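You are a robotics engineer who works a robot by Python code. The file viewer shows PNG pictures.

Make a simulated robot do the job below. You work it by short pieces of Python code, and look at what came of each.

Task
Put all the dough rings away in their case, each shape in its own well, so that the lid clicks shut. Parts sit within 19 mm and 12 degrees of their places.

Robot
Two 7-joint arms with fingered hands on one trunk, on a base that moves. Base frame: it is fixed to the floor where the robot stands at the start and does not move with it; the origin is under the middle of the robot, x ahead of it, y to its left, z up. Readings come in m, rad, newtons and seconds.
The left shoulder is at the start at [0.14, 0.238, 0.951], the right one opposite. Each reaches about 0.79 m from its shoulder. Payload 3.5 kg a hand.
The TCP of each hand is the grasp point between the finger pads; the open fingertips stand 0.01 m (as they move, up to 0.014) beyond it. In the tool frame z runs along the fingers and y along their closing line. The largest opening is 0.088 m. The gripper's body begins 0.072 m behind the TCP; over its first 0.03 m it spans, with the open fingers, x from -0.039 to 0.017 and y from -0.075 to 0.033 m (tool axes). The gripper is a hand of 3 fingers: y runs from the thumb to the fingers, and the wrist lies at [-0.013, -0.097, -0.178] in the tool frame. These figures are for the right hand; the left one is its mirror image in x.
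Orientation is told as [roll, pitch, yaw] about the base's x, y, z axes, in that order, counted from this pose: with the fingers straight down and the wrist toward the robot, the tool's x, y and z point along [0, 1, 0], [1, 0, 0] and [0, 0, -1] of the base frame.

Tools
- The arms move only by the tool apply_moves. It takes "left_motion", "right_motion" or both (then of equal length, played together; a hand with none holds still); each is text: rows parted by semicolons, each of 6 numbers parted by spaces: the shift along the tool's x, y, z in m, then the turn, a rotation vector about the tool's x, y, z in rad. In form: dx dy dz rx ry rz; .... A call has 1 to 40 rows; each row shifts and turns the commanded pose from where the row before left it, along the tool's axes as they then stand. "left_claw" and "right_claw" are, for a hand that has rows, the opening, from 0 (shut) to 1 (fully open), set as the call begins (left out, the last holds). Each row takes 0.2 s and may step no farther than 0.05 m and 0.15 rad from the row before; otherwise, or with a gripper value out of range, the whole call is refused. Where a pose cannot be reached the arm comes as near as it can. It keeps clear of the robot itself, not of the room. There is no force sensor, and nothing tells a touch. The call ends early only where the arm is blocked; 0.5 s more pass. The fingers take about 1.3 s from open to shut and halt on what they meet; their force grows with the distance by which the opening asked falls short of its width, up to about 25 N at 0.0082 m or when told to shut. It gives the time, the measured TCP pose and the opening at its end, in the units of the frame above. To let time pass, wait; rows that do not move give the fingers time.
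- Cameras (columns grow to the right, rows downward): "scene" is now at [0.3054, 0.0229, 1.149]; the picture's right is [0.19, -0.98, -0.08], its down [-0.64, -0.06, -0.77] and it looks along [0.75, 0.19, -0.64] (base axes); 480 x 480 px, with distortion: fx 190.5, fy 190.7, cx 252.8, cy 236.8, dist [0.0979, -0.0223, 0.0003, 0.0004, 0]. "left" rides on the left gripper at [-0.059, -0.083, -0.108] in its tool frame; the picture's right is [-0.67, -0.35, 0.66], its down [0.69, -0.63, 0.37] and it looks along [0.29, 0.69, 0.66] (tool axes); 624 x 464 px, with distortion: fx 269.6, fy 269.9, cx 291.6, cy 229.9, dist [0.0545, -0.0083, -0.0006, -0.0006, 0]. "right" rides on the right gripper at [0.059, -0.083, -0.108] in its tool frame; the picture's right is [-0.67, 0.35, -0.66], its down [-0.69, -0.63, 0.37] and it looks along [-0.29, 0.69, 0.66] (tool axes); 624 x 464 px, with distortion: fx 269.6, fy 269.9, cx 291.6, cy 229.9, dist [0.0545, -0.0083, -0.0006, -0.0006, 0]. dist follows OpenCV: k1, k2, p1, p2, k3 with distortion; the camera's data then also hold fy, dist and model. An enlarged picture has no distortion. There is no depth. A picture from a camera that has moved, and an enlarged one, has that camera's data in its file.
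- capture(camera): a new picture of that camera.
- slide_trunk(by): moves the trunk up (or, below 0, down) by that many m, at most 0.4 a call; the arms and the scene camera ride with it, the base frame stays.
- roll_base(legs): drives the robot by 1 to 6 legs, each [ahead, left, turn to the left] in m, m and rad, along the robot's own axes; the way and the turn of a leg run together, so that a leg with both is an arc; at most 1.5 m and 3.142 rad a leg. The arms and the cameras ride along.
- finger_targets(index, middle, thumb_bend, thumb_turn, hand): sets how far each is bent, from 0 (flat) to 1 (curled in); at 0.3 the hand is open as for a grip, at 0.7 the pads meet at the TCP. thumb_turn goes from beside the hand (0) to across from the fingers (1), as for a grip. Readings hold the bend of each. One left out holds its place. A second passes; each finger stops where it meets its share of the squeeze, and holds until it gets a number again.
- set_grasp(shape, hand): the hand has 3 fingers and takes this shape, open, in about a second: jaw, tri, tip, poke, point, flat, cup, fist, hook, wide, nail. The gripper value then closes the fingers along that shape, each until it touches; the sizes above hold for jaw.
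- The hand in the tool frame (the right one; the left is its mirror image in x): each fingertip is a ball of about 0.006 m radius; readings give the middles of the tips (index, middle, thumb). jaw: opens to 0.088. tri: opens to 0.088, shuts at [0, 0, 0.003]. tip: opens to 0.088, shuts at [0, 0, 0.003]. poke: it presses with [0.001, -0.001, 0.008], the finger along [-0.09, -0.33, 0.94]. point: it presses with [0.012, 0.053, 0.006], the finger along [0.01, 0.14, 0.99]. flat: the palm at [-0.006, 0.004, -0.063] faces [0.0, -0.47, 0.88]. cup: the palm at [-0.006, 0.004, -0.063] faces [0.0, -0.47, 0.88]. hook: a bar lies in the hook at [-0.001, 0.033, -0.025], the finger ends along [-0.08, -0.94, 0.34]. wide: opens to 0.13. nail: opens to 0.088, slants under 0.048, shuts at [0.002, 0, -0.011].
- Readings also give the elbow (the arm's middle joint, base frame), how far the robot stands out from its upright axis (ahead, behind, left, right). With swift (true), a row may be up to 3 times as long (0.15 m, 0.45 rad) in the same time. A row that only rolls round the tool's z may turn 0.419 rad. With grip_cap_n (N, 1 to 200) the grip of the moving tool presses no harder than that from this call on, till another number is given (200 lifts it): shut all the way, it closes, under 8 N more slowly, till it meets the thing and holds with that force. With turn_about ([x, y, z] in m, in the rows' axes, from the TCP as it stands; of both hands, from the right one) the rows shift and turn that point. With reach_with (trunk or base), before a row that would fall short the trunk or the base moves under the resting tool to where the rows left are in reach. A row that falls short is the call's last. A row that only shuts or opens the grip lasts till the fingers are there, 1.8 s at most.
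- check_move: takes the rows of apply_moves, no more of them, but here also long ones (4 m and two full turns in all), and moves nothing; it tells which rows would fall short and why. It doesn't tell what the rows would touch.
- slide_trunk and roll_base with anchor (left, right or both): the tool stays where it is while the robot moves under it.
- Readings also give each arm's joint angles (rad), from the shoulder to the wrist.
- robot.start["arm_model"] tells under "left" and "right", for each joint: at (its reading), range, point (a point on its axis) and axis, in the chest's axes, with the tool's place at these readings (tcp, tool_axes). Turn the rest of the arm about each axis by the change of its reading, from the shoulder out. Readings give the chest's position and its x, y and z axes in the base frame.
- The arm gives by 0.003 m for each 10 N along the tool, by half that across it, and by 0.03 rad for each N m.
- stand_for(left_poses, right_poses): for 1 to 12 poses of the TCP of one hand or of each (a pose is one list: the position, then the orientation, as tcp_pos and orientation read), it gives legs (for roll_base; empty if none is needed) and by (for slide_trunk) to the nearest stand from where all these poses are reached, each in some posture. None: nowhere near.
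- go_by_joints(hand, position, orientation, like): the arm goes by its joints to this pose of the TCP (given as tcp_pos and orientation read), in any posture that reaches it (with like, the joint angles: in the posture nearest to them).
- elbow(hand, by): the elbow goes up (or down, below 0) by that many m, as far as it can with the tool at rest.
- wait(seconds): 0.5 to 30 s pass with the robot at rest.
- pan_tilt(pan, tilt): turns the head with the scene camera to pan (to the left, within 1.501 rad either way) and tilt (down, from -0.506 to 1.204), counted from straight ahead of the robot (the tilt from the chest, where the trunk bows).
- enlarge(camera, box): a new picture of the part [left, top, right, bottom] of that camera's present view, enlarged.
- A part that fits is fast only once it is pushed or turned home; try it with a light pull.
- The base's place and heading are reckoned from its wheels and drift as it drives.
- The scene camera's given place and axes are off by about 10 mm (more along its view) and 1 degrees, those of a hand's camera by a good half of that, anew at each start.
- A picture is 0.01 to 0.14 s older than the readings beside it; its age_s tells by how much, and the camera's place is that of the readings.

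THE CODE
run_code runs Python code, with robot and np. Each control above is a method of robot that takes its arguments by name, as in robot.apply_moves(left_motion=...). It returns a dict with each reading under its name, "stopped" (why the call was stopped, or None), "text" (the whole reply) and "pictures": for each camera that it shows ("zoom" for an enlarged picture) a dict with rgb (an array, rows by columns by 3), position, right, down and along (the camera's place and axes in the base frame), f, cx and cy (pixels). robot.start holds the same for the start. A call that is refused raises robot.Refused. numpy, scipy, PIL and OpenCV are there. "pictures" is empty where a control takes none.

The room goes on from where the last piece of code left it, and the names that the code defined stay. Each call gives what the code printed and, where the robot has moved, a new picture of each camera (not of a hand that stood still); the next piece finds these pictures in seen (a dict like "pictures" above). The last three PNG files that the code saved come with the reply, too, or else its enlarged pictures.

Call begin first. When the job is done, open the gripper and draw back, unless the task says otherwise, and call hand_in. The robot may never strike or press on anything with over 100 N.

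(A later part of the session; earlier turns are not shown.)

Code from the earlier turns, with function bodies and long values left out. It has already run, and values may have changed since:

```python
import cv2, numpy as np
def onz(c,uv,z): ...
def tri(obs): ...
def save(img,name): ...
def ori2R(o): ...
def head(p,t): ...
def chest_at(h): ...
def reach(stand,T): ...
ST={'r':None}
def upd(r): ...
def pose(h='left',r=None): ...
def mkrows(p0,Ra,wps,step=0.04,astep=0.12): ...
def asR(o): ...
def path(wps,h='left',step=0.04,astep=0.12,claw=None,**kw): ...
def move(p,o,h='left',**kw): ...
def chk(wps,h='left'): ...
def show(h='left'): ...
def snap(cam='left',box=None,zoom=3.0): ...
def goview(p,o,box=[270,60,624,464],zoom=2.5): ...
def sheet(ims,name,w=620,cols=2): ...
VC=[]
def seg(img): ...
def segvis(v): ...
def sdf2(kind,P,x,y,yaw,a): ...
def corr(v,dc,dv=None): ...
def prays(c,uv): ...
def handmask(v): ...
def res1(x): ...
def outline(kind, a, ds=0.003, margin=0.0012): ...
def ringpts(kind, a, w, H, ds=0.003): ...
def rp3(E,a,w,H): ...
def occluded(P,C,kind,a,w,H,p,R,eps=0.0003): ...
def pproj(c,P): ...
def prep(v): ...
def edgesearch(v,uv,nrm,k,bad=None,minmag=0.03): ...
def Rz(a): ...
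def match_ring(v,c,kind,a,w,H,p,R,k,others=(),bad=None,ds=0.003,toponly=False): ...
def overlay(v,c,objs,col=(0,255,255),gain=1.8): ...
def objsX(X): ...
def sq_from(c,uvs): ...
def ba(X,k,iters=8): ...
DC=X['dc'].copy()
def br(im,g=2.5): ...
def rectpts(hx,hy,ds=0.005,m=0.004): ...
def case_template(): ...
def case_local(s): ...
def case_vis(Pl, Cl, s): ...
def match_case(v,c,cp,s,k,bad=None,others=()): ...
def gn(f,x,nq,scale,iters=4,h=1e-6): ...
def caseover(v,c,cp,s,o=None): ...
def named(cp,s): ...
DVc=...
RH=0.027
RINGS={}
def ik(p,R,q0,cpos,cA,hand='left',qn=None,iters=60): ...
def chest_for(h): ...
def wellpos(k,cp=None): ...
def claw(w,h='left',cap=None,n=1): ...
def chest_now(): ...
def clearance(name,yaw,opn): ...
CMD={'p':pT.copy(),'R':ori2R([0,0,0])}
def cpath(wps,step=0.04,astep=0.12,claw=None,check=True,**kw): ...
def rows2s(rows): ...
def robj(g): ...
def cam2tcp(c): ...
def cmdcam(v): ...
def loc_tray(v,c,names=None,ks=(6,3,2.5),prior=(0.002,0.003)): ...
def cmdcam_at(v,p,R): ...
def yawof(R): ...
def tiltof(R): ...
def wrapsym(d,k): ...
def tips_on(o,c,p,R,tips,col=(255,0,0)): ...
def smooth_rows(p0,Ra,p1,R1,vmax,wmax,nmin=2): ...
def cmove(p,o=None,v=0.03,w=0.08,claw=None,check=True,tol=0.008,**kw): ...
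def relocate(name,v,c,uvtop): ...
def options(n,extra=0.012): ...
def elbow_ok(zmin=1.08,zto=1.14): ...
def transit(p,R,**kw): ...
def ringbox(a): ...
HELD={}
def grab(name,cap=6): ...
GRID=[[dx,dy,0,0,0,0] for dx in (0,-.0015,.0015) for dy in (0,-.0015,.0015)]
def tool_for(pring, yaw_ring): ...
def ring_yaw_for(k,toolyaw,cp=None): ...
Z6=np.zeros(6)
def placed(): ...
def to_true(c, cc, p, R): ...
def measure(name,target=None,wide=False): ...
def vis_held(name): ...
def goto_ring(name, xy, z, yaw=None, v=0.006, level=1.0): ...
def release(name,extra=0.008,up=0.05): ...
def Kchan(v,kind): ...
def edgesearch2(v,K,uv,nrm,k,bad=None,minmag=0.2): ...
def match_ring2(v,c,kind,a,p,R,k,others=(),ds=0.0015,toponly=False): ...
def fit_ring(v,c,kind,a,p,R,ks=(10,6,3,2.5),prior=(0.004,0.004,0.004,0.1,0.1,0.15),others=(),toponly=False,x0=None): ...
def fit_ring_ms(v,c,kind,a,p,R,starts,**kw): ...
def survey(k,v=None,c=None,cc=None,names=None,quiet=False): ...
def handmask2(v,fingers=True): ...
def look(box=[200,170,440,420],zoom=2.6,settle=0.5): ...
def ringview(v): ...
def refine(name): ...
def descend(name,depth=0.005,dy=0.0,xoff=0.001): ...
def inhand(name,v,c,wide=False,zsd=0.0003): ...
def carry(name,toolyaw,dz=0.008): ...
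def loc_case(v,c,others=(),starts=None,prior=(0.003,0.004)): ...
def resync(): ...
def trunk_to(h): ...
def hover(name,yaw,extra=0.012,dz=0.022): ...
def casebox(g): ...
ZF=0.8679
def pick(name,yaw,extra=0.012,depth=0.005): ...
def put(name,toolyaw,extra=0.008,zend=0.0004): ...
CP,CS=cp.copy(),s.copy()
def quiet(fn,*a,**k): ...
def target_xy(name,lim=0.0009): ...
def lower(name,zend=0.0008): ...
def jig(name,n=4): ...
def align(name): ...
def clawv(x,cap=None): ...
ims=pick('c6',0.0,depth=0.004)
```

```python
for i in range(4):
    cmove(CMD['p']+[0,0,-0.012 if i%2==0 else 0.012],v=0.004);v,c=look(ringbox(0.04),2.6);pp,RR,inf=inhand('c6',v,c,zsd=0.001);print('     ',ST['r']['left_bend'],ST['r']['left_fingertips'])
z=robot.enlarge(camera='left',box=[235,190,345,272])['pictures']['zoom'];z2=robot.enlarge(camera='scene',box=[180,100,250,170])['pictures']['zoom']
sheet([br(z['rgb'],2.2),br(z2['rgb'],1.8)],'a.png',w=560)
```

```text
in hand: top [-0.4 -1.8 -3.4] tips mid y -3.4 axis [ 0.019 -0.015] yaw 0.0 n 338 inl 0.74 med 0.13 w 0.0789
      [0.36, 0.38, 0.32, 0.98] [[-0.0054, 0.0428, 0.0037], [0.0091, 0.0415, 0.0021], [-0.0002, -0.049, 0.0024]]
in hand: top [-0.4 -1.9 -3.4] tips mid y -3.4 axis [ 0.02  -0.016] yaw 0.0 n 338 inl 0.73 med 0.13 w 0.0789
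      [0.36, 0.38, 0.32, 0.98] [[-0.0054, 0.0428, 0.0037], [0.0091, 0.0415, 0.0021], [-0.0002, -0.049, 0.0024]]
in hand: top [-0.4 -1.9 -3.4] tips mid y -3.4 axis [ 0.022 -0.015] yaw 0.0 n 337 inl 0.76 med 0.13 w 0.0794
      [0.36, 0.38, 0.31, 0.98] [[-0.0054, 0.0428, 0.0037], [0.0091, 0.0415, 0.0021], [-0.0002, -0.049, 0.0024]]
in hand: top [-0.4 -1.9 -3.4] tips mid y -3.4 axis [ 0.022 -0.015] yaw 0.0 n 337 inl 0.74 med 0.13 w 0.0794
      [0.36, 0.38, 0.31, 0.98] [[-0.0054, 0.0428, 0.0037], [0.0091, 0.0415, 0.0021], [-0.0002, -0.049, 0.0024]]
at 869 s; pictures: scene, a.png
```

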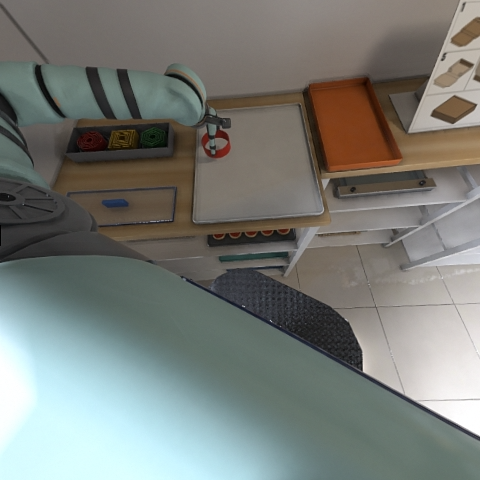

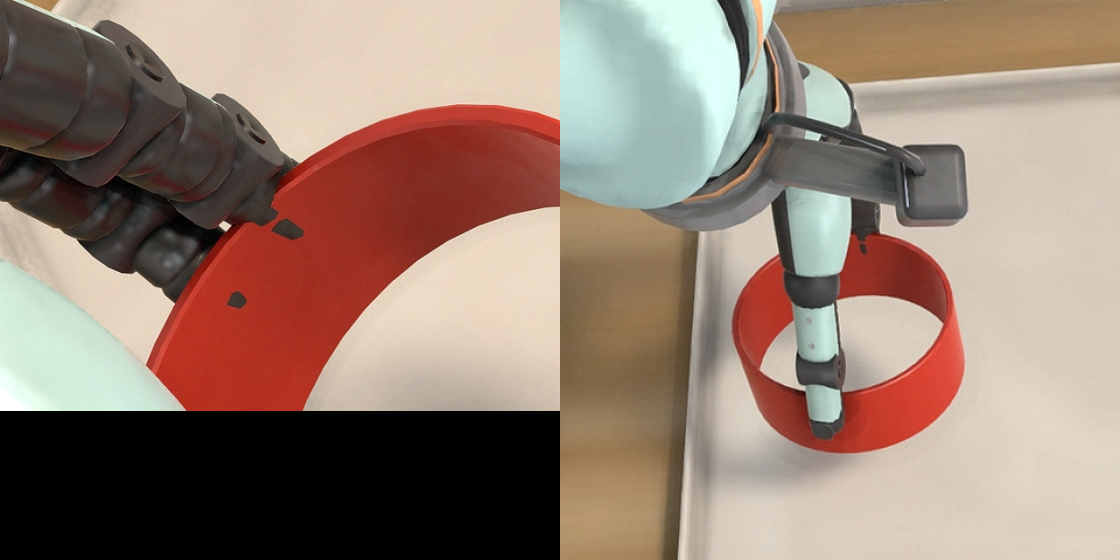

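```python
HELD['ztop']=-0.0035
o4=carry('c6',0.9);align('c6');o5=lower('c6',0.0004);show();sheet([o4,o5],'a.png',w=620)
```

```text
in hand: top [-0.7 -2.1 -3.3] tips mid y -3.5 axis [ 0.036 -0.017] yaw 0.0 n 341 inl 0.7 med 0.18 w 0.0794
   case: cam d [ 0.4  0.5  0.   0.9  0.2 -4.4] 163 / 178   ring vs well [ 1.2  0.1 34.9] yaw 0.0 tilt 0.8
in hand: top [-0.7 -2.  -3.2] tips mid y -3.5 axis [ 0.036 -0.018] yaw 0.0 n 341 inl 0.7 med 0.18 w 0.0794
   case: cam d [ 1.8  0.5 -0.1  1.1 -0.5  0.6] 165 / 185   ring vs well [ 1.3  0.1 30.8] yaw 0.0 tilt 0.1
in hand: top [-0.7 -2.1 -3.2] tips mid y -3.5 axis [ 0.036 -0.018] yaw 0.0 n 341 inl 0.71 med 0.2 w 0.0794
   case: cam d [ 2.2  0.3 -0.4  0.9 -1.   0.6] 162 / 186   ring vs well [ 0.8 -0.2 32.2] yaw 0.0 tilt 0.0
in hand: top [-0.7 -2.1 -3.2] tips mid y -3.5 axis [ 0.037 -0.018] yaw 0.0 n 343 inl 0.57 med 0.29 w 0.0794
   case: cam d [ 1.5  0.5  1.5  1.5 -1.   1.1] 172 / 179   ring vs well [-0.3  0.1 23. ] yaw 0.0 tilt 0.1
in hand: top [-0.7 -2.1 -3.2] tips mid y -3.5 axis [ 0.037 -0.018] yaw 0.0 n 343 inl 0.61 med 0.23 w 0.0794
   case: cam d [ 2.   1.3  1.   1.7 -1.4  1.1] 154 / 164   ring vs well [ 0.3  0.9 12.5] yaw 0.0 tilt 0.1
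in hand: top [-0.7 -2.1 -3.2] tips mid y -3.5 axis [ 0.036 -0.018] yaw 0.0 n 341 inl 0.59 med 0.29 w 0.0794
   case: cam d [ 0.6  0.6  1.4  0.1 -1.   1. ] 138 / 156   ring vs well [-1.3 -0.4  6.2] yaw 0.0 tilt 0.1
in hand: top [-0.7 -2.1 -3.4] tips mid y -3.5 axis [ 0.031 -0.013] yaw 0.0 n 342 inl 0.61 med 0.28 w 0.081
   case: cam d [ 0.3  0.1  1.2 -1.3 -0.7  1.4] 137 / 156   ring vs well [-1.1 -0.9  0.3] yaw 0.0 tilt 0.5
left t 886.3 tcp [0.7501, 0.5585, 0.8916] [0.034, 0.017, 0.902] w 0.081 elbow [0.4408, 0.4505, 1.218] q [0.501, 1.641, -1.08, 1.152, 1.442, -0.857, 1.58] trunk [-0.284, 0.17]
at 886 s; pictures: scene, left, a.png
```

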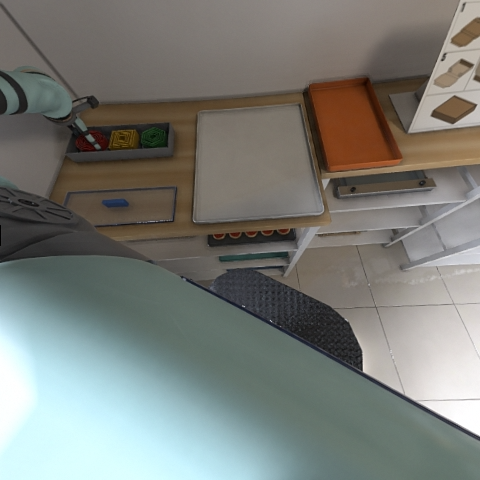

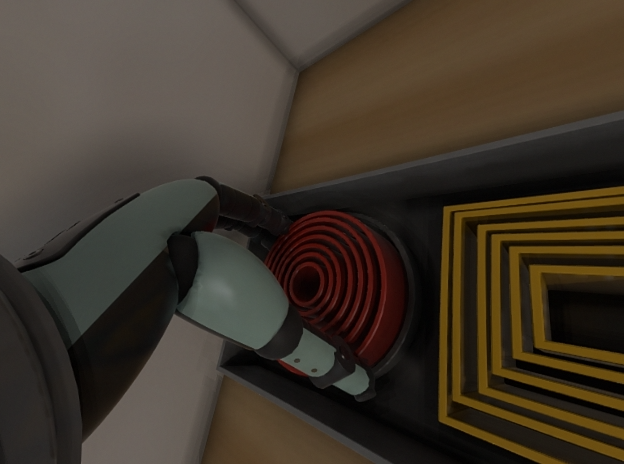

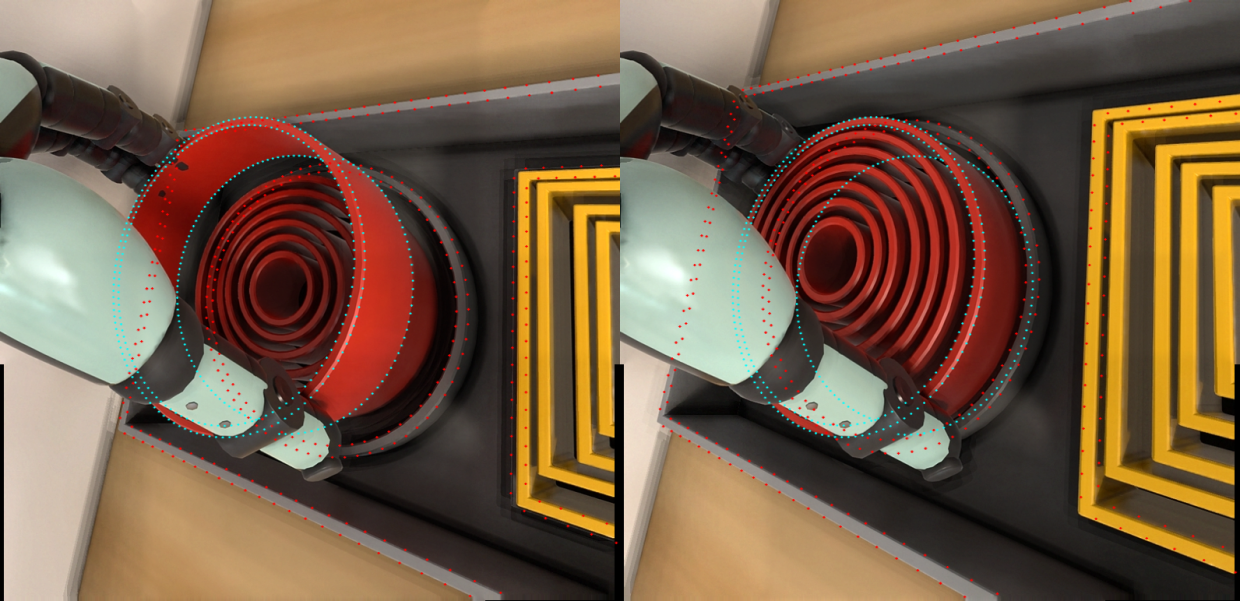

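```python
clawv(0.75);g=RINGS['c6'];pt,Rt=HELD['true'];g.update(where='case',p=np.r_[pt[:2],ZF],yaw=0,R=np.eye(3))
cmove(CMD['p']+[0,0,0.05],v=0.008);o=survey('c')
transit([0.72,0.42],ori2R([0,0,0.3]));upd(robot.set_grasp(shape='jaw',hand='left'));claw(0.03)
cmove([0.745,0.50,1.03],(0,0.25,0.2),v=0.02)
v,c=look([270,60,624,464],3);cc,dv=loc_case(v,c);print()
for n,g in sorted(RINGS.items()):
    p,R,inf=fit_ring_ms(v,cc,g['k'],g['a'],g['p'],g['R'],GRID[:3],ks=(4,3,2.5),prior=(0.003,0.003,0.003,0.05,0.05,0.1),toponly=True)
    print(n,((p+R@[0,0,RH]-np.r_[wellpos(g['k'])[:2],ZF+RH])*1000).round(1),'tilt',round(tiltof(R),1),'yaw',round(np.degrees(wrapsym(yawof(R)-CP[2]-(np.pi/6 if g['k']=='h' else 0),g['k'])),1),inf['n'],round(inf['inl'],2))
save(br(v['rgb'],2),'a.png');show()
```

```text
case: cam d [ 1.3  0.3  0.8 -1.4 -1.1 -0.6] 168 / 194    c6 off [-1.1 -0.8] yaw 0.0 n 280 inl 0.93
   c5 off [0.  0.7] yaw 0.0 n 285 inl 0.94
   c4 off [0.1 0.6] yaw 0.0 n 256 inl 0.89
   c3 off [0.  0.9] yaw 0.0 n 214 inl 0.92
   c2 off [-0.3  2.3] yaw 0.0 n 172 inl 0.92
   c1 off [-0.2  1.8] yaw 0.0 n 130 inl 0.87
   c0 off [-0.7  2.1] yaw 0.0 n 88 inl 0.89
   case: cam d [ 0.2 -0.3  0.9  0.1 -1.9 -3.5] 392 / 481 
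c0 [-0.6  1.7 -0. ] tilt 0.3 yaw 0.0 30 1.0
c1 [-0.1  1.4  0.2] tilt 0.6 yaw 0.0 60 0.98
c2 [-0.4  1.7  0.4] tilt 0.9 yaw 0.0 96 0.91
c3 [0.  0.4 0.4] tilt 0.3 yaw 0.0 165 0.93
c4 [0.  0.2 0.6] tilt 0.2 yaw 0.0 211 0.9
c5 [-0.   0.3  0.5] tilt 0.9 yaw 0.0 253 0.9
c6 [-1.1 -1.1  0.4] tilt 0.2 yaw 0.0 293 0.89
h0 [-0.9  0.9  1.9] tilt 0.3 yaw -1.2 84 1.0
h1 [-0.3  1.   1.9] tilt 0.2 yaw -0.3 132 1.0
h2 [-0.   1.1  1.9] tilt 0.1 yaw -0.2 180 1.0
h3 [-1.6  1.1  1.5] tilt 0.0 yaw -0.2 228 1.0
h4 [0.2 1.7 1.2] tilt 0.1 yaw -0.1 270 1.0
h5 [-1.1 -0.2  1.3] tilt 0.1 yaw -0.2 312 1.0
s0 [0.  1.7 2. ] tilt 0.4 yaw -0.1 104 1.0
s1 [0.9 1.5 1.7] tilt 0.4 yaw -0.7 156 1.0
s2 [0.2 1.  1. ] tilt 0.3 yaw -1.1 212 1.0
s3 [-0.5 -0.3  0.8] tilt 0.2 yaw -0.4 264 1.0
s4 [-0.   1.6  0.8] tilt 0.1 yaw 0.0 316 1.0
s5 [-1.8  0.2  0.8] tilt 0.0 yaw 0.1 372 1.0
left t 900.4 tcp [0.7452, 0.5, 1.0313] [0.001, 0.245, 0.197] w 0.0299 elbow [0.4133, 0.4553, 1.2897] q [0.614, 1.885, -0.962, 1.199, 2.255, -1.07, 0.438] trunk [-0.284, 0.17]
at 900 s; pictures: scene, left, a.png
```

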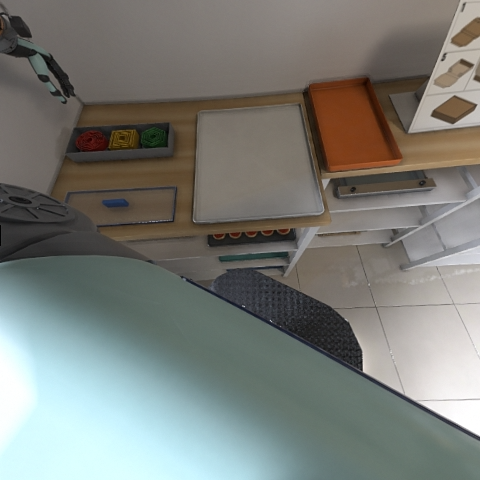

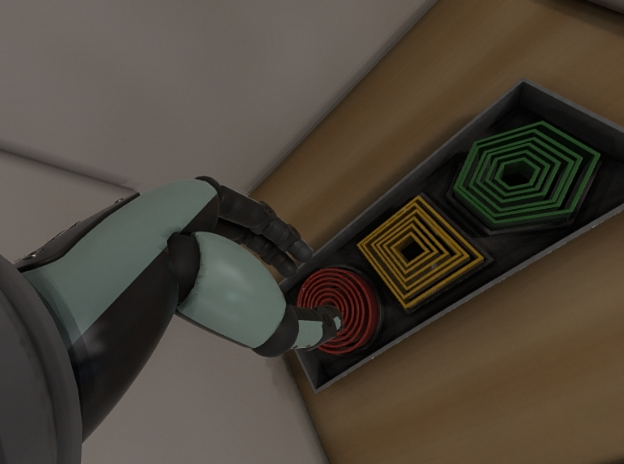

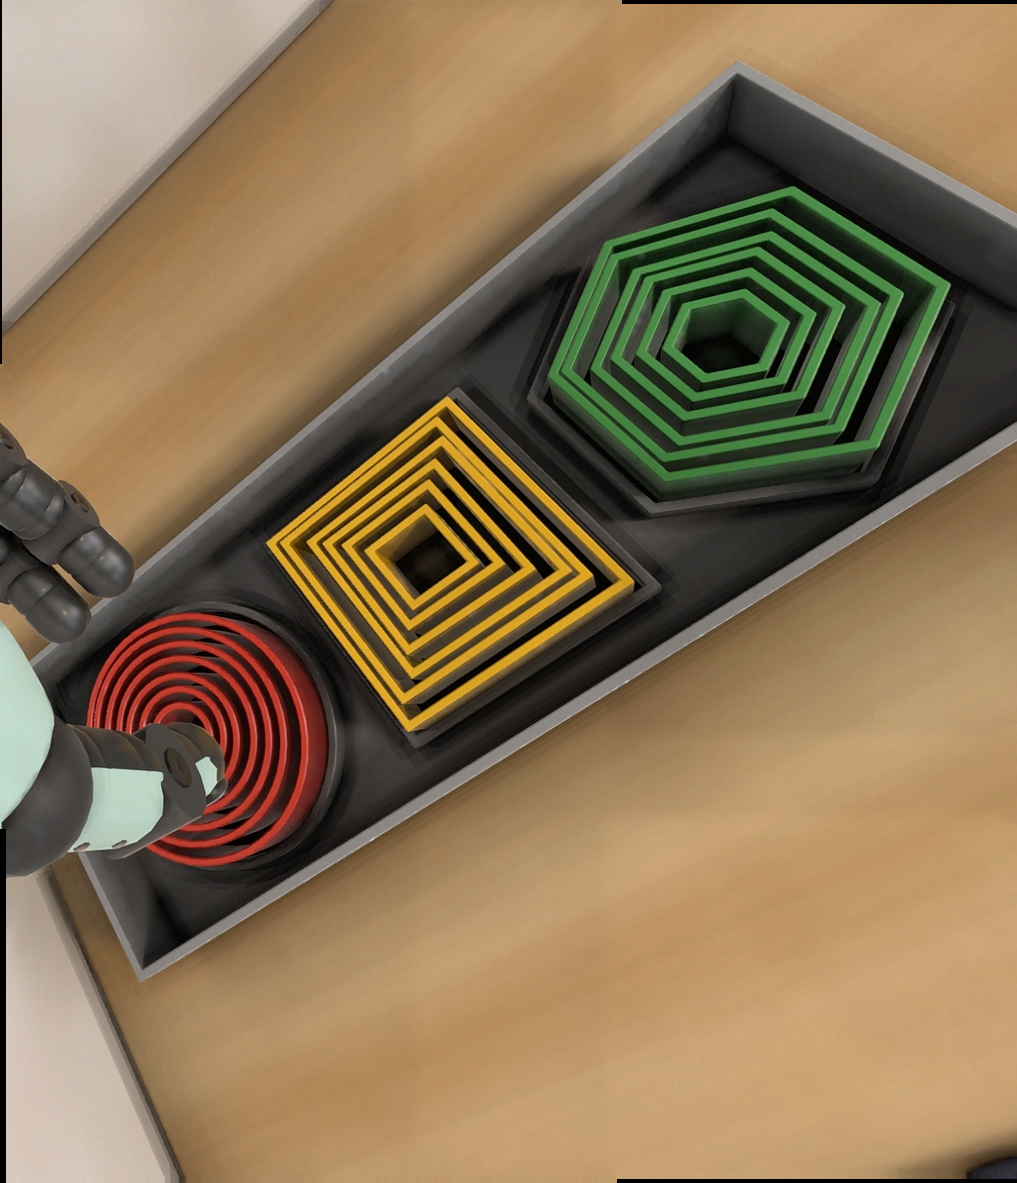

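```python
claw(0.088)
cmove([0.68,0.40,1.03],(0,0.2,0.2));trunk_to(0.28);show()
VL=[]
for p,o in [((0.60,0.42,1.03),(0,0.35,0.3)),((0.56,0.40,1.02),(0,0.15,0.6)),((0.56,0.47,1.0),(0,0.15,-0.1))]:
    try: cmove(p,o,v=0.02)
    except RuntimeError as e: print(e);continue
    show();v,c=look([230,40,624,464],2.5);VL.append((v,c))
    if ST['r']['left_elbow'][1]>0.505: break
sheet([br(v['rgb'],2) for v,c in VL],'a.png',w=500,cols=3)
```

```text
trunk [-0.344, 0.11] [0.118, 0.0068, 1.268] tool moved [-0.0021 -0.001  -0.0016] [0.396, 0.263, 0.636, 0.544]
left t 909.8 tcp [0.6775, 0.3998, 1.0282] [0.001, 0.198, 0.199] w 0.0798 elbow [0.3794, 0.4617, 1.3732] q [0.541, 1.991, -1.07, 1.808, 1.686, -0.745, 1.058] trunk [-0.344, 0.11]
left t 912.4 tcp [0.6007, 0.4205, 1.0294] [-0.002, 0.35, 0.306] w 0.0798 elbow [0.3518, 0.4582, 1.4126] q [0.483, 2.168, -1.175, 1.937, 1.902, -0.688, 0.965] trunk [-0.344, 0.11]
left t 915.6 tcp [0.5598, 0.3998, 1.0207] [0.001, 0.146, 0.603] w 0.0798 elbow [0.3356, 0.447, 1.4343] q [0.449, 2.262, -1.232, 2.292, 1.086, -0.738, 2.096] trunk [-0.344, 0.11]
left t 920.1 tcp [0.562, 0.4706, 1.0] [0.0, 0.147, -0.096] w 0.0798 elbow [0.3469, 0.4463, 1.4321] q [0.243, 2.248, -1.351, 1.953, 0.616, 0.14, 1.384] trunk [-0.344, 0.11]
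at 921 s; pictures: scene, right, left, a.png
```

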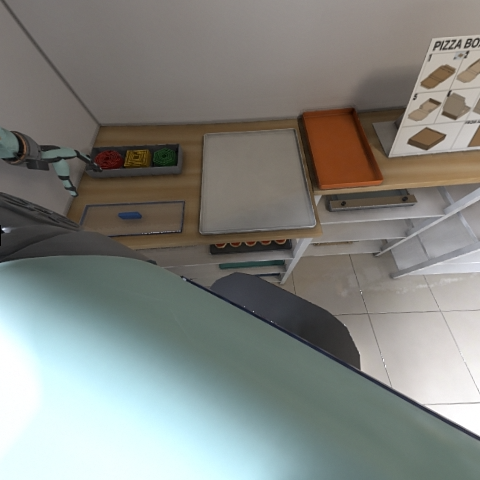

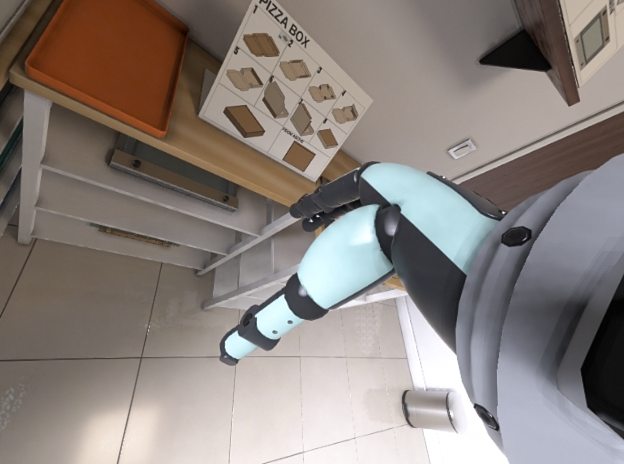

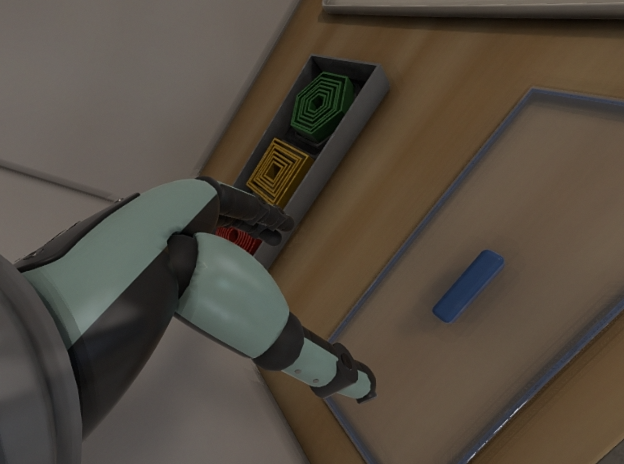

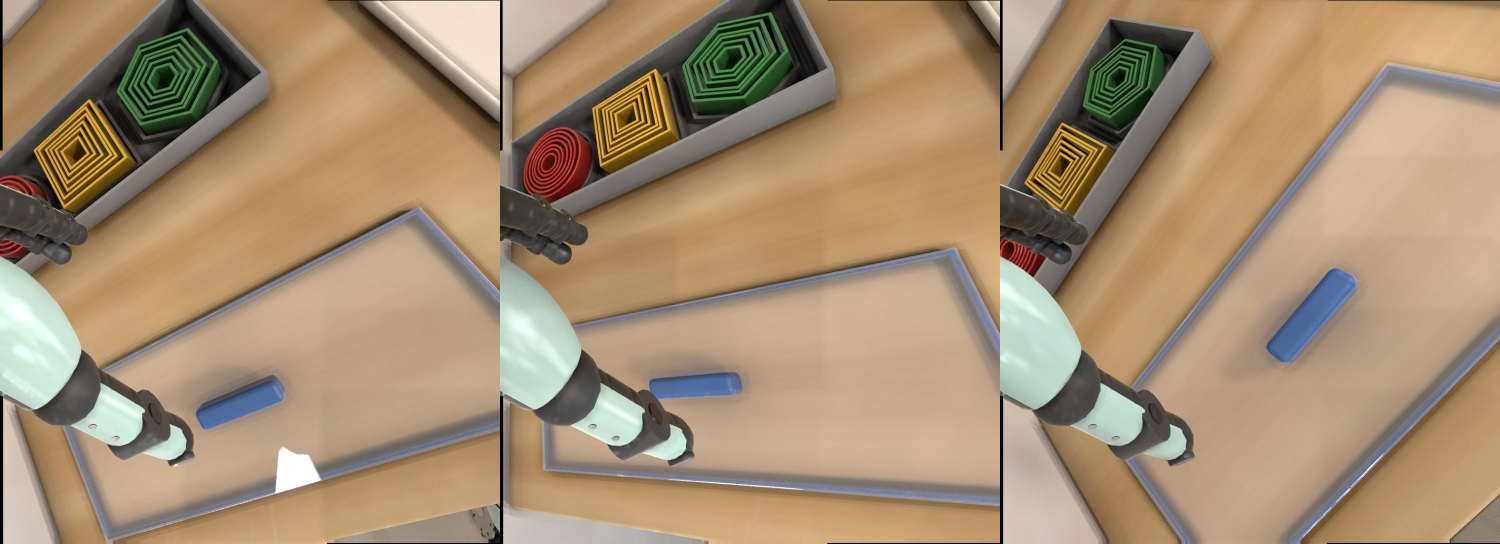

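```python
for i,(v,c) in enumerate(VL): save(br(v['rgb'],2),'l%d.png'%i)
```

```text
at 921 s; pictures: l0.png, l1.png, l2.png
```

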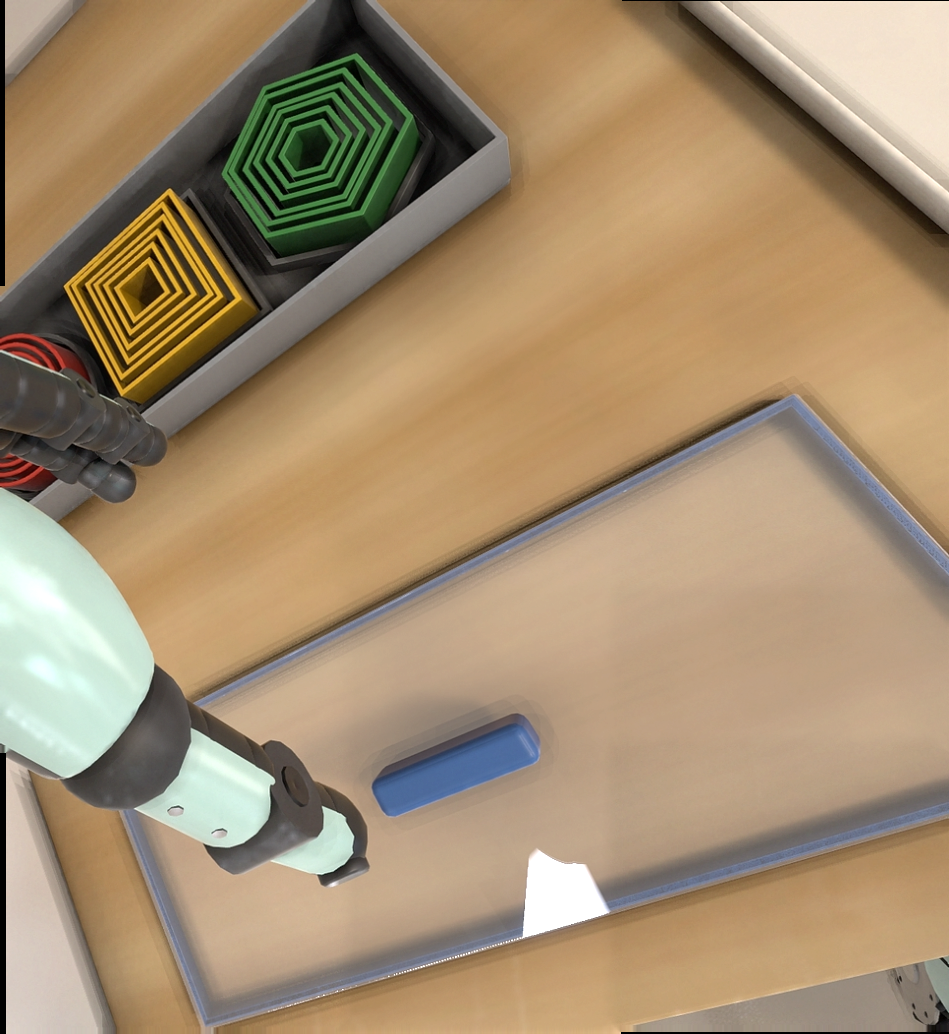

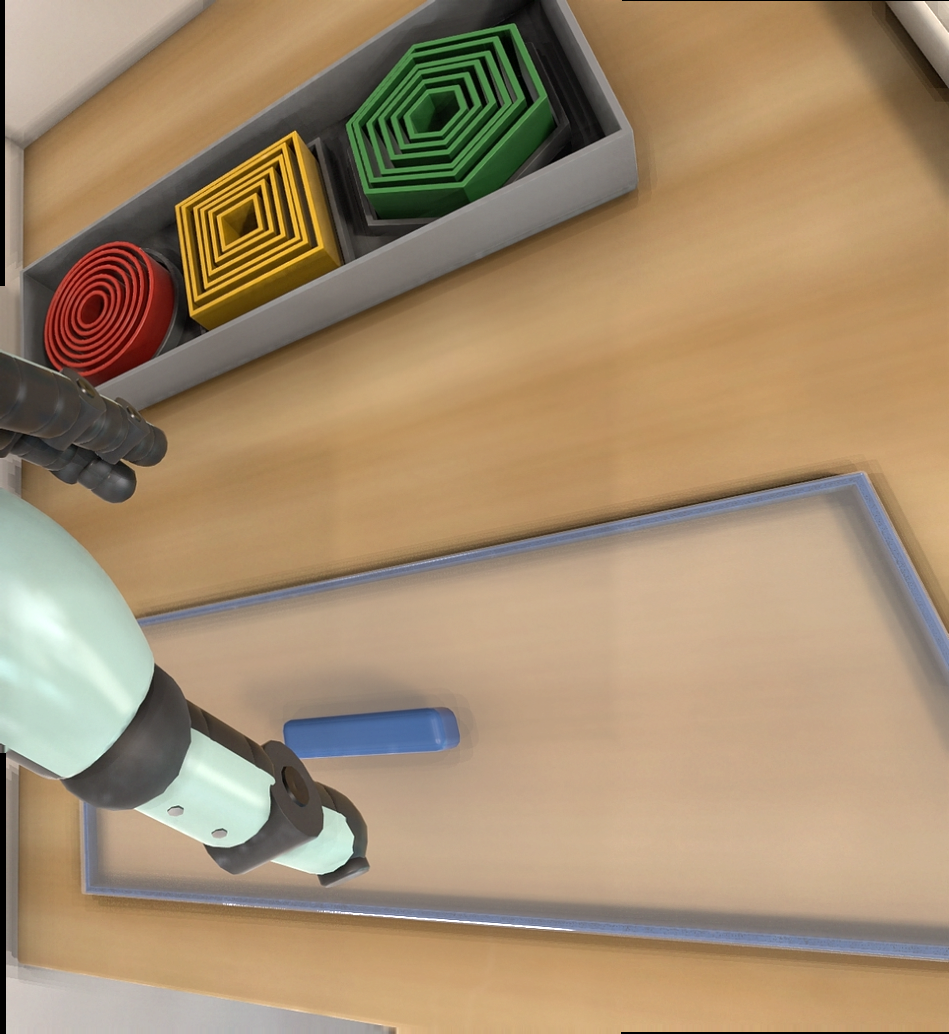

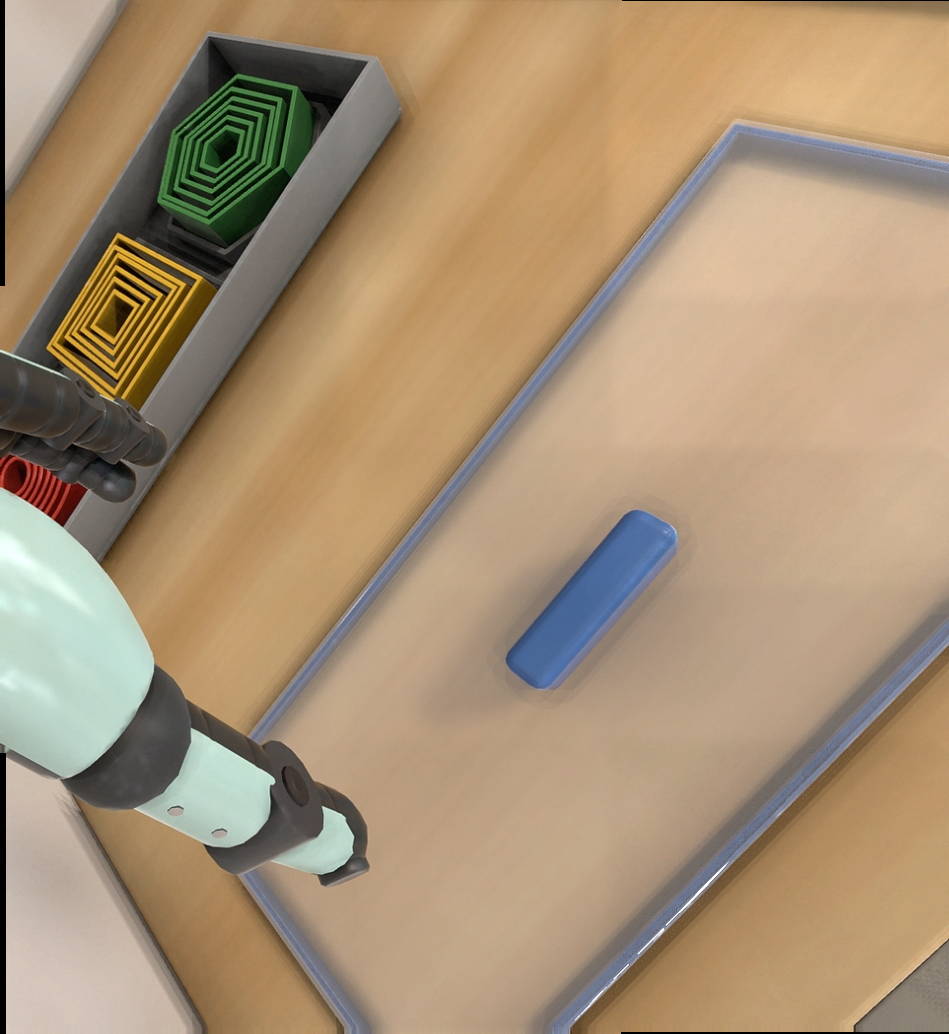

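```python
CL=[]
for v,c in VL:
    cc,dv=loc_case(v,c,prior=(0.0015,0.002));CL.append(cc);print()
print('FR',tri([(CL[0],(796,394)),(CL[1],(864,471)),(CL[2],(736,121))]))
print('NL',tri([(CL[0],(205,1027)),(CL[1],(83,893))]))
for z in (0.870,0.873,0.876):
    print(z,onz(CL[0],[(796,394),(205,1027)],z)[:,:2].round(4).tolist(),onz(CL[1],[(864,471),(83,893)],z)[:,:2].round(4).tolist(),onz(CL[2],[(736,121)],z)[:,:2].round(4).tolist(),onz(corr(VC[0],DC,DVc[0]),(133,946),z)[:,:2].round(4).tolist())
print('handle L end',tri([(CL[0],(383,800)),(CL[1],(286,741)),(CL[2],(522,677))]))
print('handle R end',tri([(CL[0],(524,742)),(CL[1],(442,730)),(CL[2],(650,522))]))
print('table',tri([(CL[0],(510,181)),(CL[1],(637,188)),(CL[2],(401,111))]))
z=robot.enlarge(camera='scene',box=[110,180,190,260])['pictures']['zoom'];save(br(z['rgb'],2),'a.png')
z=robot.enlarge(camera='left',box=[495,65,599,142])['pictures']['zoom'];save(br(z['rgb'],2),'b.png')
```

```text
case: cam d [ 0.4  1.4 -0.4 -1.3 -0.4  3.4] 314 / 363 
   case: cam d [ 0.6  1.   0.4  0.4 -1.8  1.4] 405 / 414 
   case: cam d [ 0.7  1.3  0.8 -1.9 -1.3  2.9] 260 / 275 
FR (array([0.6045, 0.2681, 0.8672]), [array([-0.2, -0.6]), array([0.4, 1.5]), array([-0.8, -0.2])])
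NL (array([0.4501, 0.5717, 0.8681]), [array([-0.4,  1.3]), array([ 0.8, -0.9])])
0.87 [[0.6041, 0.269], [0.4514, 0.5699]] [[0.6043, 0.2686], [0.4503, 0.5705]] [[0.603, 0.2698]] [[0.5738, 0.5816]]
0.873 [[0.6039, 0.2699], [0.4527, 0.5678]] [[0.6036, 0.2692], [0.4513, 0.5678]] [[0.6018, 0.2716]] [[0.5745, 0.5795]]
0.876 [[0.6036, 0.2708], [0.4541, 0.5656]] [[0.6029, 0.2698], [0.4523, 0.565]] [[0.6005, 0.2734]] [[0.5753, 0.5774]]
handle L end (array([0.5237, 0.4492, 0.8906]), [array([-2.7,  0.8]), array([ 1.3, -0.3]), array([ 1.8, -0.8])])
handle R end (array([0.5301, 0.3925, 0.89  ]), [array([ 2.5, -1.6]), array([-3.6, -1.6]), array([2.7, 1.5])])
table (array([0.7283, 0.3018, 0.8629]), [array([-0.3,  0.3]), array([-0.1, -0.5]), array([ 0.5, -0. ])])
at 923 s; pictures: a.png, b.png
```

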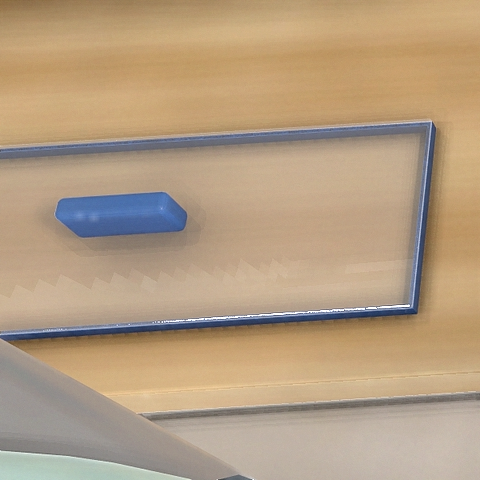

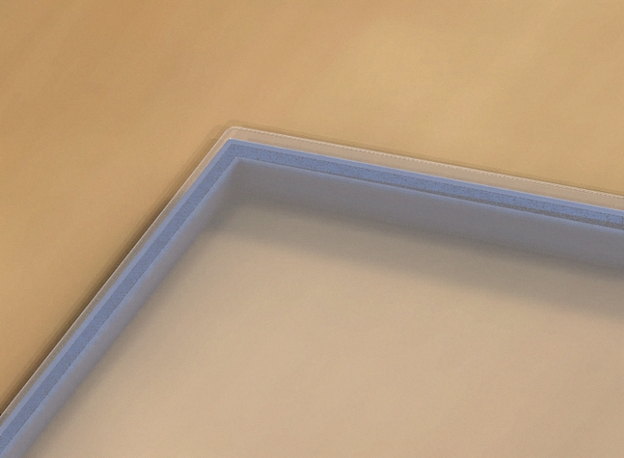

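```python
for p,o in [((0.58,0.42,0.99),(0,0.25,0.2)),((0.57,0.30,0.98),(0,0.1,0.9)),((0.58,0.27,0.97),(0,0.3,0.3))]:
    try: cmove(p,o,v=0.015,w=0.05)
    except RuntimeError as e: print(e);continue
    show();v,c=look([230,40,624,464],2.5);VL.append((v,c));CL.append(c)
def Kblue(v):
    if 'Kb' not in v:
        a=cv2.GaussianBlur(v['rgb'].astype(np.float32),(0,0),0.6);v['Kb']=np.sqrt(np.maximum(a[...,2]-0.85*a[...,0]+45,0)+2).astype(np.float32)
    return v['Kb']
LN,LS,LT=rectpts(0.061,0.158,0.003,0.005);nL=len(LN)
LE=np.vstack([np.c_[LN,LS,LT,np.full(nL,inner),np.full(nL,top)] for inner in (0,1) for top in (1,0)])
def lid_local(E,s):
    lx,ly,t,hs=s[:4];h=np.array([lx,ly])-E[:,6:7]*t
    return np.c_[(E[:,0:2]+E[:,2:4])*h,E[:,7]*hs]
def match_lid(v,c,p,R,s,k,bad=None,minmag=0.12,use=None):
    E=LE if use is None else LE[use(LE)];P=lid_local(E,s)@R.T+p;toC=c['position']-P;N3=np.c_[E[:,0:2],np.zeros(len(E))]@R.T
    facing=(toC*N3).sum(1)/np.linalg.norm(toC,axis=1)
    keep=(E[:,7]>0)|((E[:,6]==0)&(facing>0.15))|((E[:,6]==1)&(facing<-0.15))
    keep&=~((E[:,7]>0)&(E[:,6]==0)&(facing>0.0))
    keep&=(-toC@c['along'])>0.03;E=E[keep];P=P[keep]
    uv=pproj(c,P);t=pproj(c,P+np.c_[E[:,4:6],np.zeros(len(E))]@R.T*1e-4)-uv;t/=np.linalg.norm(t,axis=1,keepdims=True);n=np.c_[-t[:,1],t[:,0]]
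    ins=np.where(E[:,7:8]>0,np.c_[E[:,0:2]*(2*E[:,6:7]-1),np.zeros(len(E))],[0,0,1.])
    n*=np.sign(((pproj(c,P+ins@R.T*1e-4)-uv)*n).sum(1))[:,None]
    q,ok,g,see=edgesearch2(v,Kblue(v),uv,n,k,v['hm'] if bad is None else bad,minmag)
    return E[ok],q[ok],n[ok],g[ok],int(see.sum())
def lidover(o,c,p,R,s,col=(0,255,0)):
    P=lid_local(LE,s)@R.T+p
    for e,u,d in zip(LE,pproj(c,P),(P-c['position'])@c['along']):
        if d>0.03 and np.abs(u).max()<5000: cv2.circle(o,(int(round(u[0]*8)),int(round(u[1]*8))),5,col if e[7] else (255,0,255),-1,cv2.LINE_AA,3)
    return o
lp=np.array([0.5275,0.4197,0.098,0.8635]);ls=np.array([0.0615,0.158,0.002,0.006]);DL=np.zeros((len(VL),6))
for k in (9,7,5,4,3,2.5):
    M=[match_lid(v,corr(CL[i],Z6,DL[i]),np.r_[lp[:2],lp[3]],Rz(lp[2]),ls,k) for i,(v,c) in enumerate(VL)];nq=sum(len(m[0]) for m in M)
    def f(x):
        DV=x[8:].reshape(-1,6);o=[]
        for i,m in enumerate(M):
            P=lid_local(m[0],x[4:8])@Rz(x[2]).T+[x[0],x[1],x[3]];o.append(((pproj(corr(CL[i],Z6,DV[i]),P)-m[1])*m[2]).sum(1))
        return np.r_[np.concatenate(o),(DV/np.r_[[.001]*3,[.002]*3]).ravel()*3,(x[3]-0.8640)/0.001*3]
    x,r_,A=gn(f,np.r_[lp,ls,DL.ravel()],nq,0.25*k,3);lp,ls,DL=x[:4],x[4:8],x[8:].reshape(-1,6);print(k,nq,np.median(np.abs(r_[:nq])).round(2),(np.abs(r_[:nq])<1).mean().round(2),lp,ls)
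print(DL*1000)
i=len(VL)-2;save(lidover(br(VL[i][0]['rgb'],2),corr(CL[i],Z6,DL[i]),np.r_[lp[:2],lp[3]],Rz(lp[2]),ls),'a.png')
```

```text
(slow: 10 rows took 6.9 s)
left t 927.5 tcp [0.5807, 0.4202, 0.9899] [0.001, 0.246, 0.203] w 0.0798 elbow [0.3962, 0.4076, 1.445] q [-0.353, 2.313, -0.712, 2.012, 0.923, -0.11, 1.719] trunk [-0.344, 0.11]
left t 933.6 tcp [0.5696, 0.3007, 0.9794] [0.003, 0.098, 0.9] w 0.0798 elbow [0.3915, 0.4764, 1.2859] q [-0.044, 1.681, -0.382, 2.34, 1.407, -1.782, 2.768] trunk [-0.344, 0.11]
left t 939.2 tcp [0.5818, 0.2693, 0.9697] [0.002, 0.296, 0.305] w 0.0798 elbow [0.3846, 0.4803, 1.2964] q [-0.11, 1.707, -0.304, 2.222, 1.372, -1.283, 1.887] trunk [-0.344, 0.11]
9 2881 0.5 0.75 [0.5264 0.4204 0.1034 0.8645] [0.0621 0.1603 0.0032 0.0009]
7 2953 0.32 0.86 [0.5263 0.4206 0.1034 0.8646] [0.0622 0.1607 0.0032 0.0001]
5 2941 0.29 0.87 [0.5263 0.4206 0.1032 0.8646] [0.0622 0.1607 0.0032 0.    ]
4 2942 0.27 0.89 [0.5263 0.4207 0.1031 0.8646] [0.0621 0.1607 0.0032 0.    ]
3 2932 0.24 0.91 [0.5263 0.4206 0.103  0.8645] [ 0.0621  0.1607  0.0031 -0.    ]
2.5 2900 0.23 0.92 [0.5263 0.4206 0.1029 0.8645] [ 0.0621  0.1607  0.0031 -0.    ]
[[-0.214  -0.4287  0.3984  0.5572  0.4869  0.9117]
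 [-0.6363 -0.3172  0.1908 -0.165   0.6629 -0.6077]
 [-0.6795  0.146  -0.1356 -0.0443  0.7638  0.4434]
 [ 0.7646  0.8835 -0.1933  1.3774 -0.8776 -0.5747]
 [-0.0615 -0.4453 -0.32   -0.682   0.1929 -1.5834]
 [ 0.8266  0.1617 -0.4676  0.3235 -0.9298  0.9885]]
at 940 s; pictures: scene, left, a.png
```

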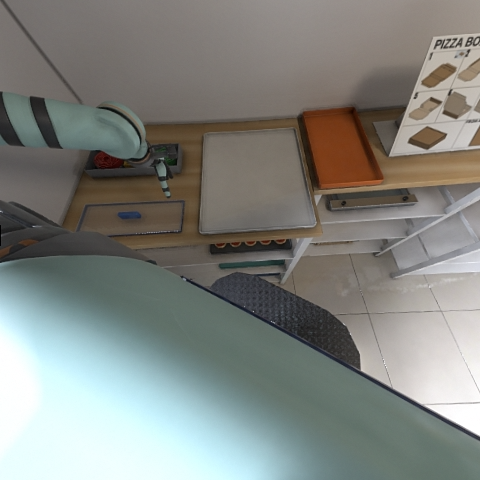

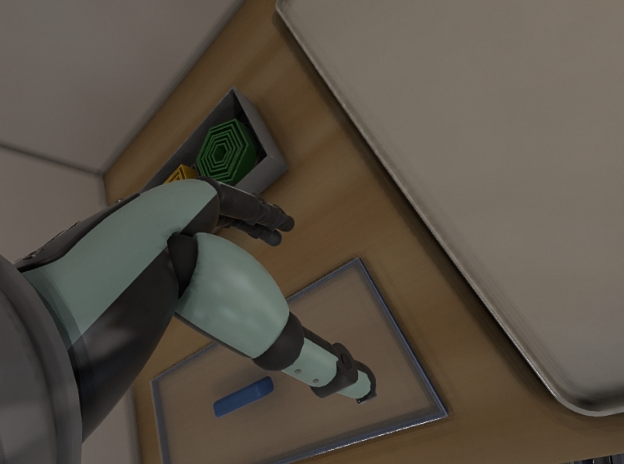

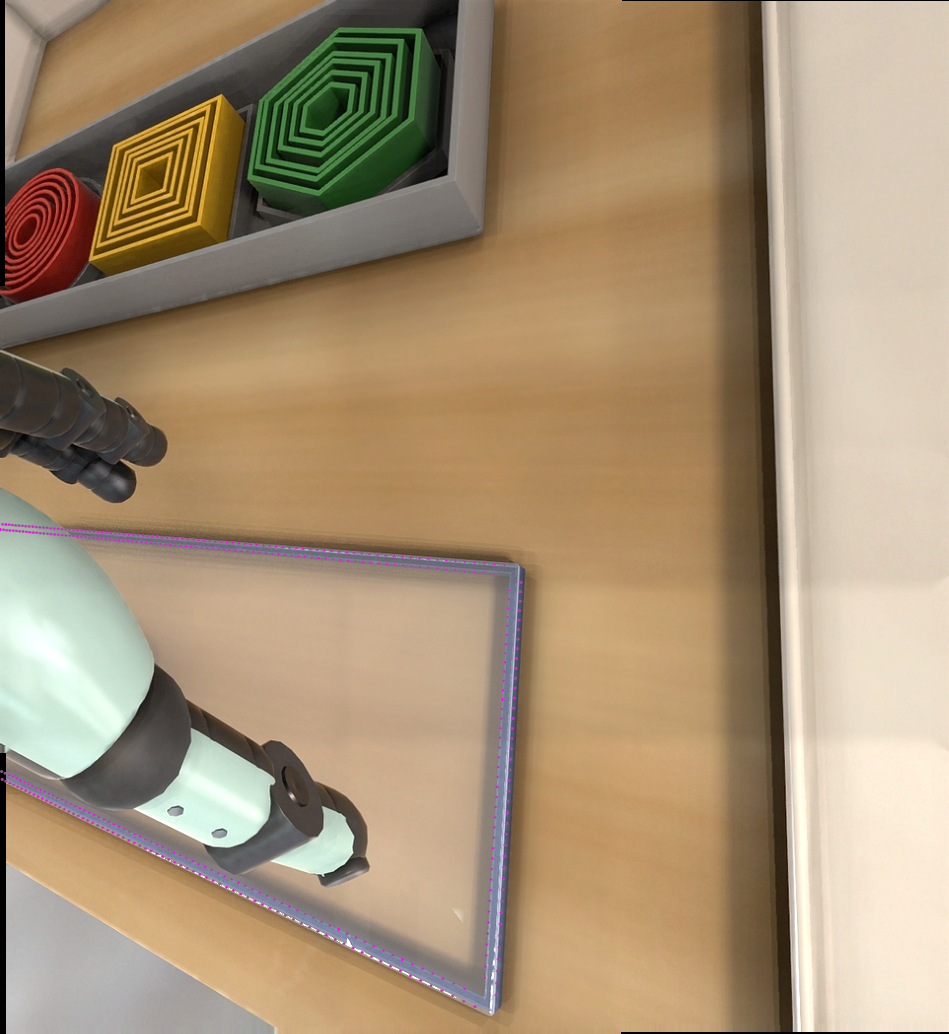

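```python
ZS=[]
for b in ([395,370,499,447],[310,230,414,307],[190,358,294,435]):
    z=robot.enlarge(camera='left',box=b)['pictures']['zoom'];z=cmdcam(z);z=corr(z,Z6,DL[-1]);ZS.append(z)
for i,z in enumerate(ZS): save(cv2.resize(br(z['rgb'],2.2),None,fx=1.5,fy=1.5,interpolation=cv2.INTER_CUBIC),'z%d.png'%i)
print(ZS[0]['position'],ZS[0]['f'])
```

```text
[0.557  0.2052 1.101 ] 1656.5
at 942 s; pictures: z0.png, z1.png, z2.png
```

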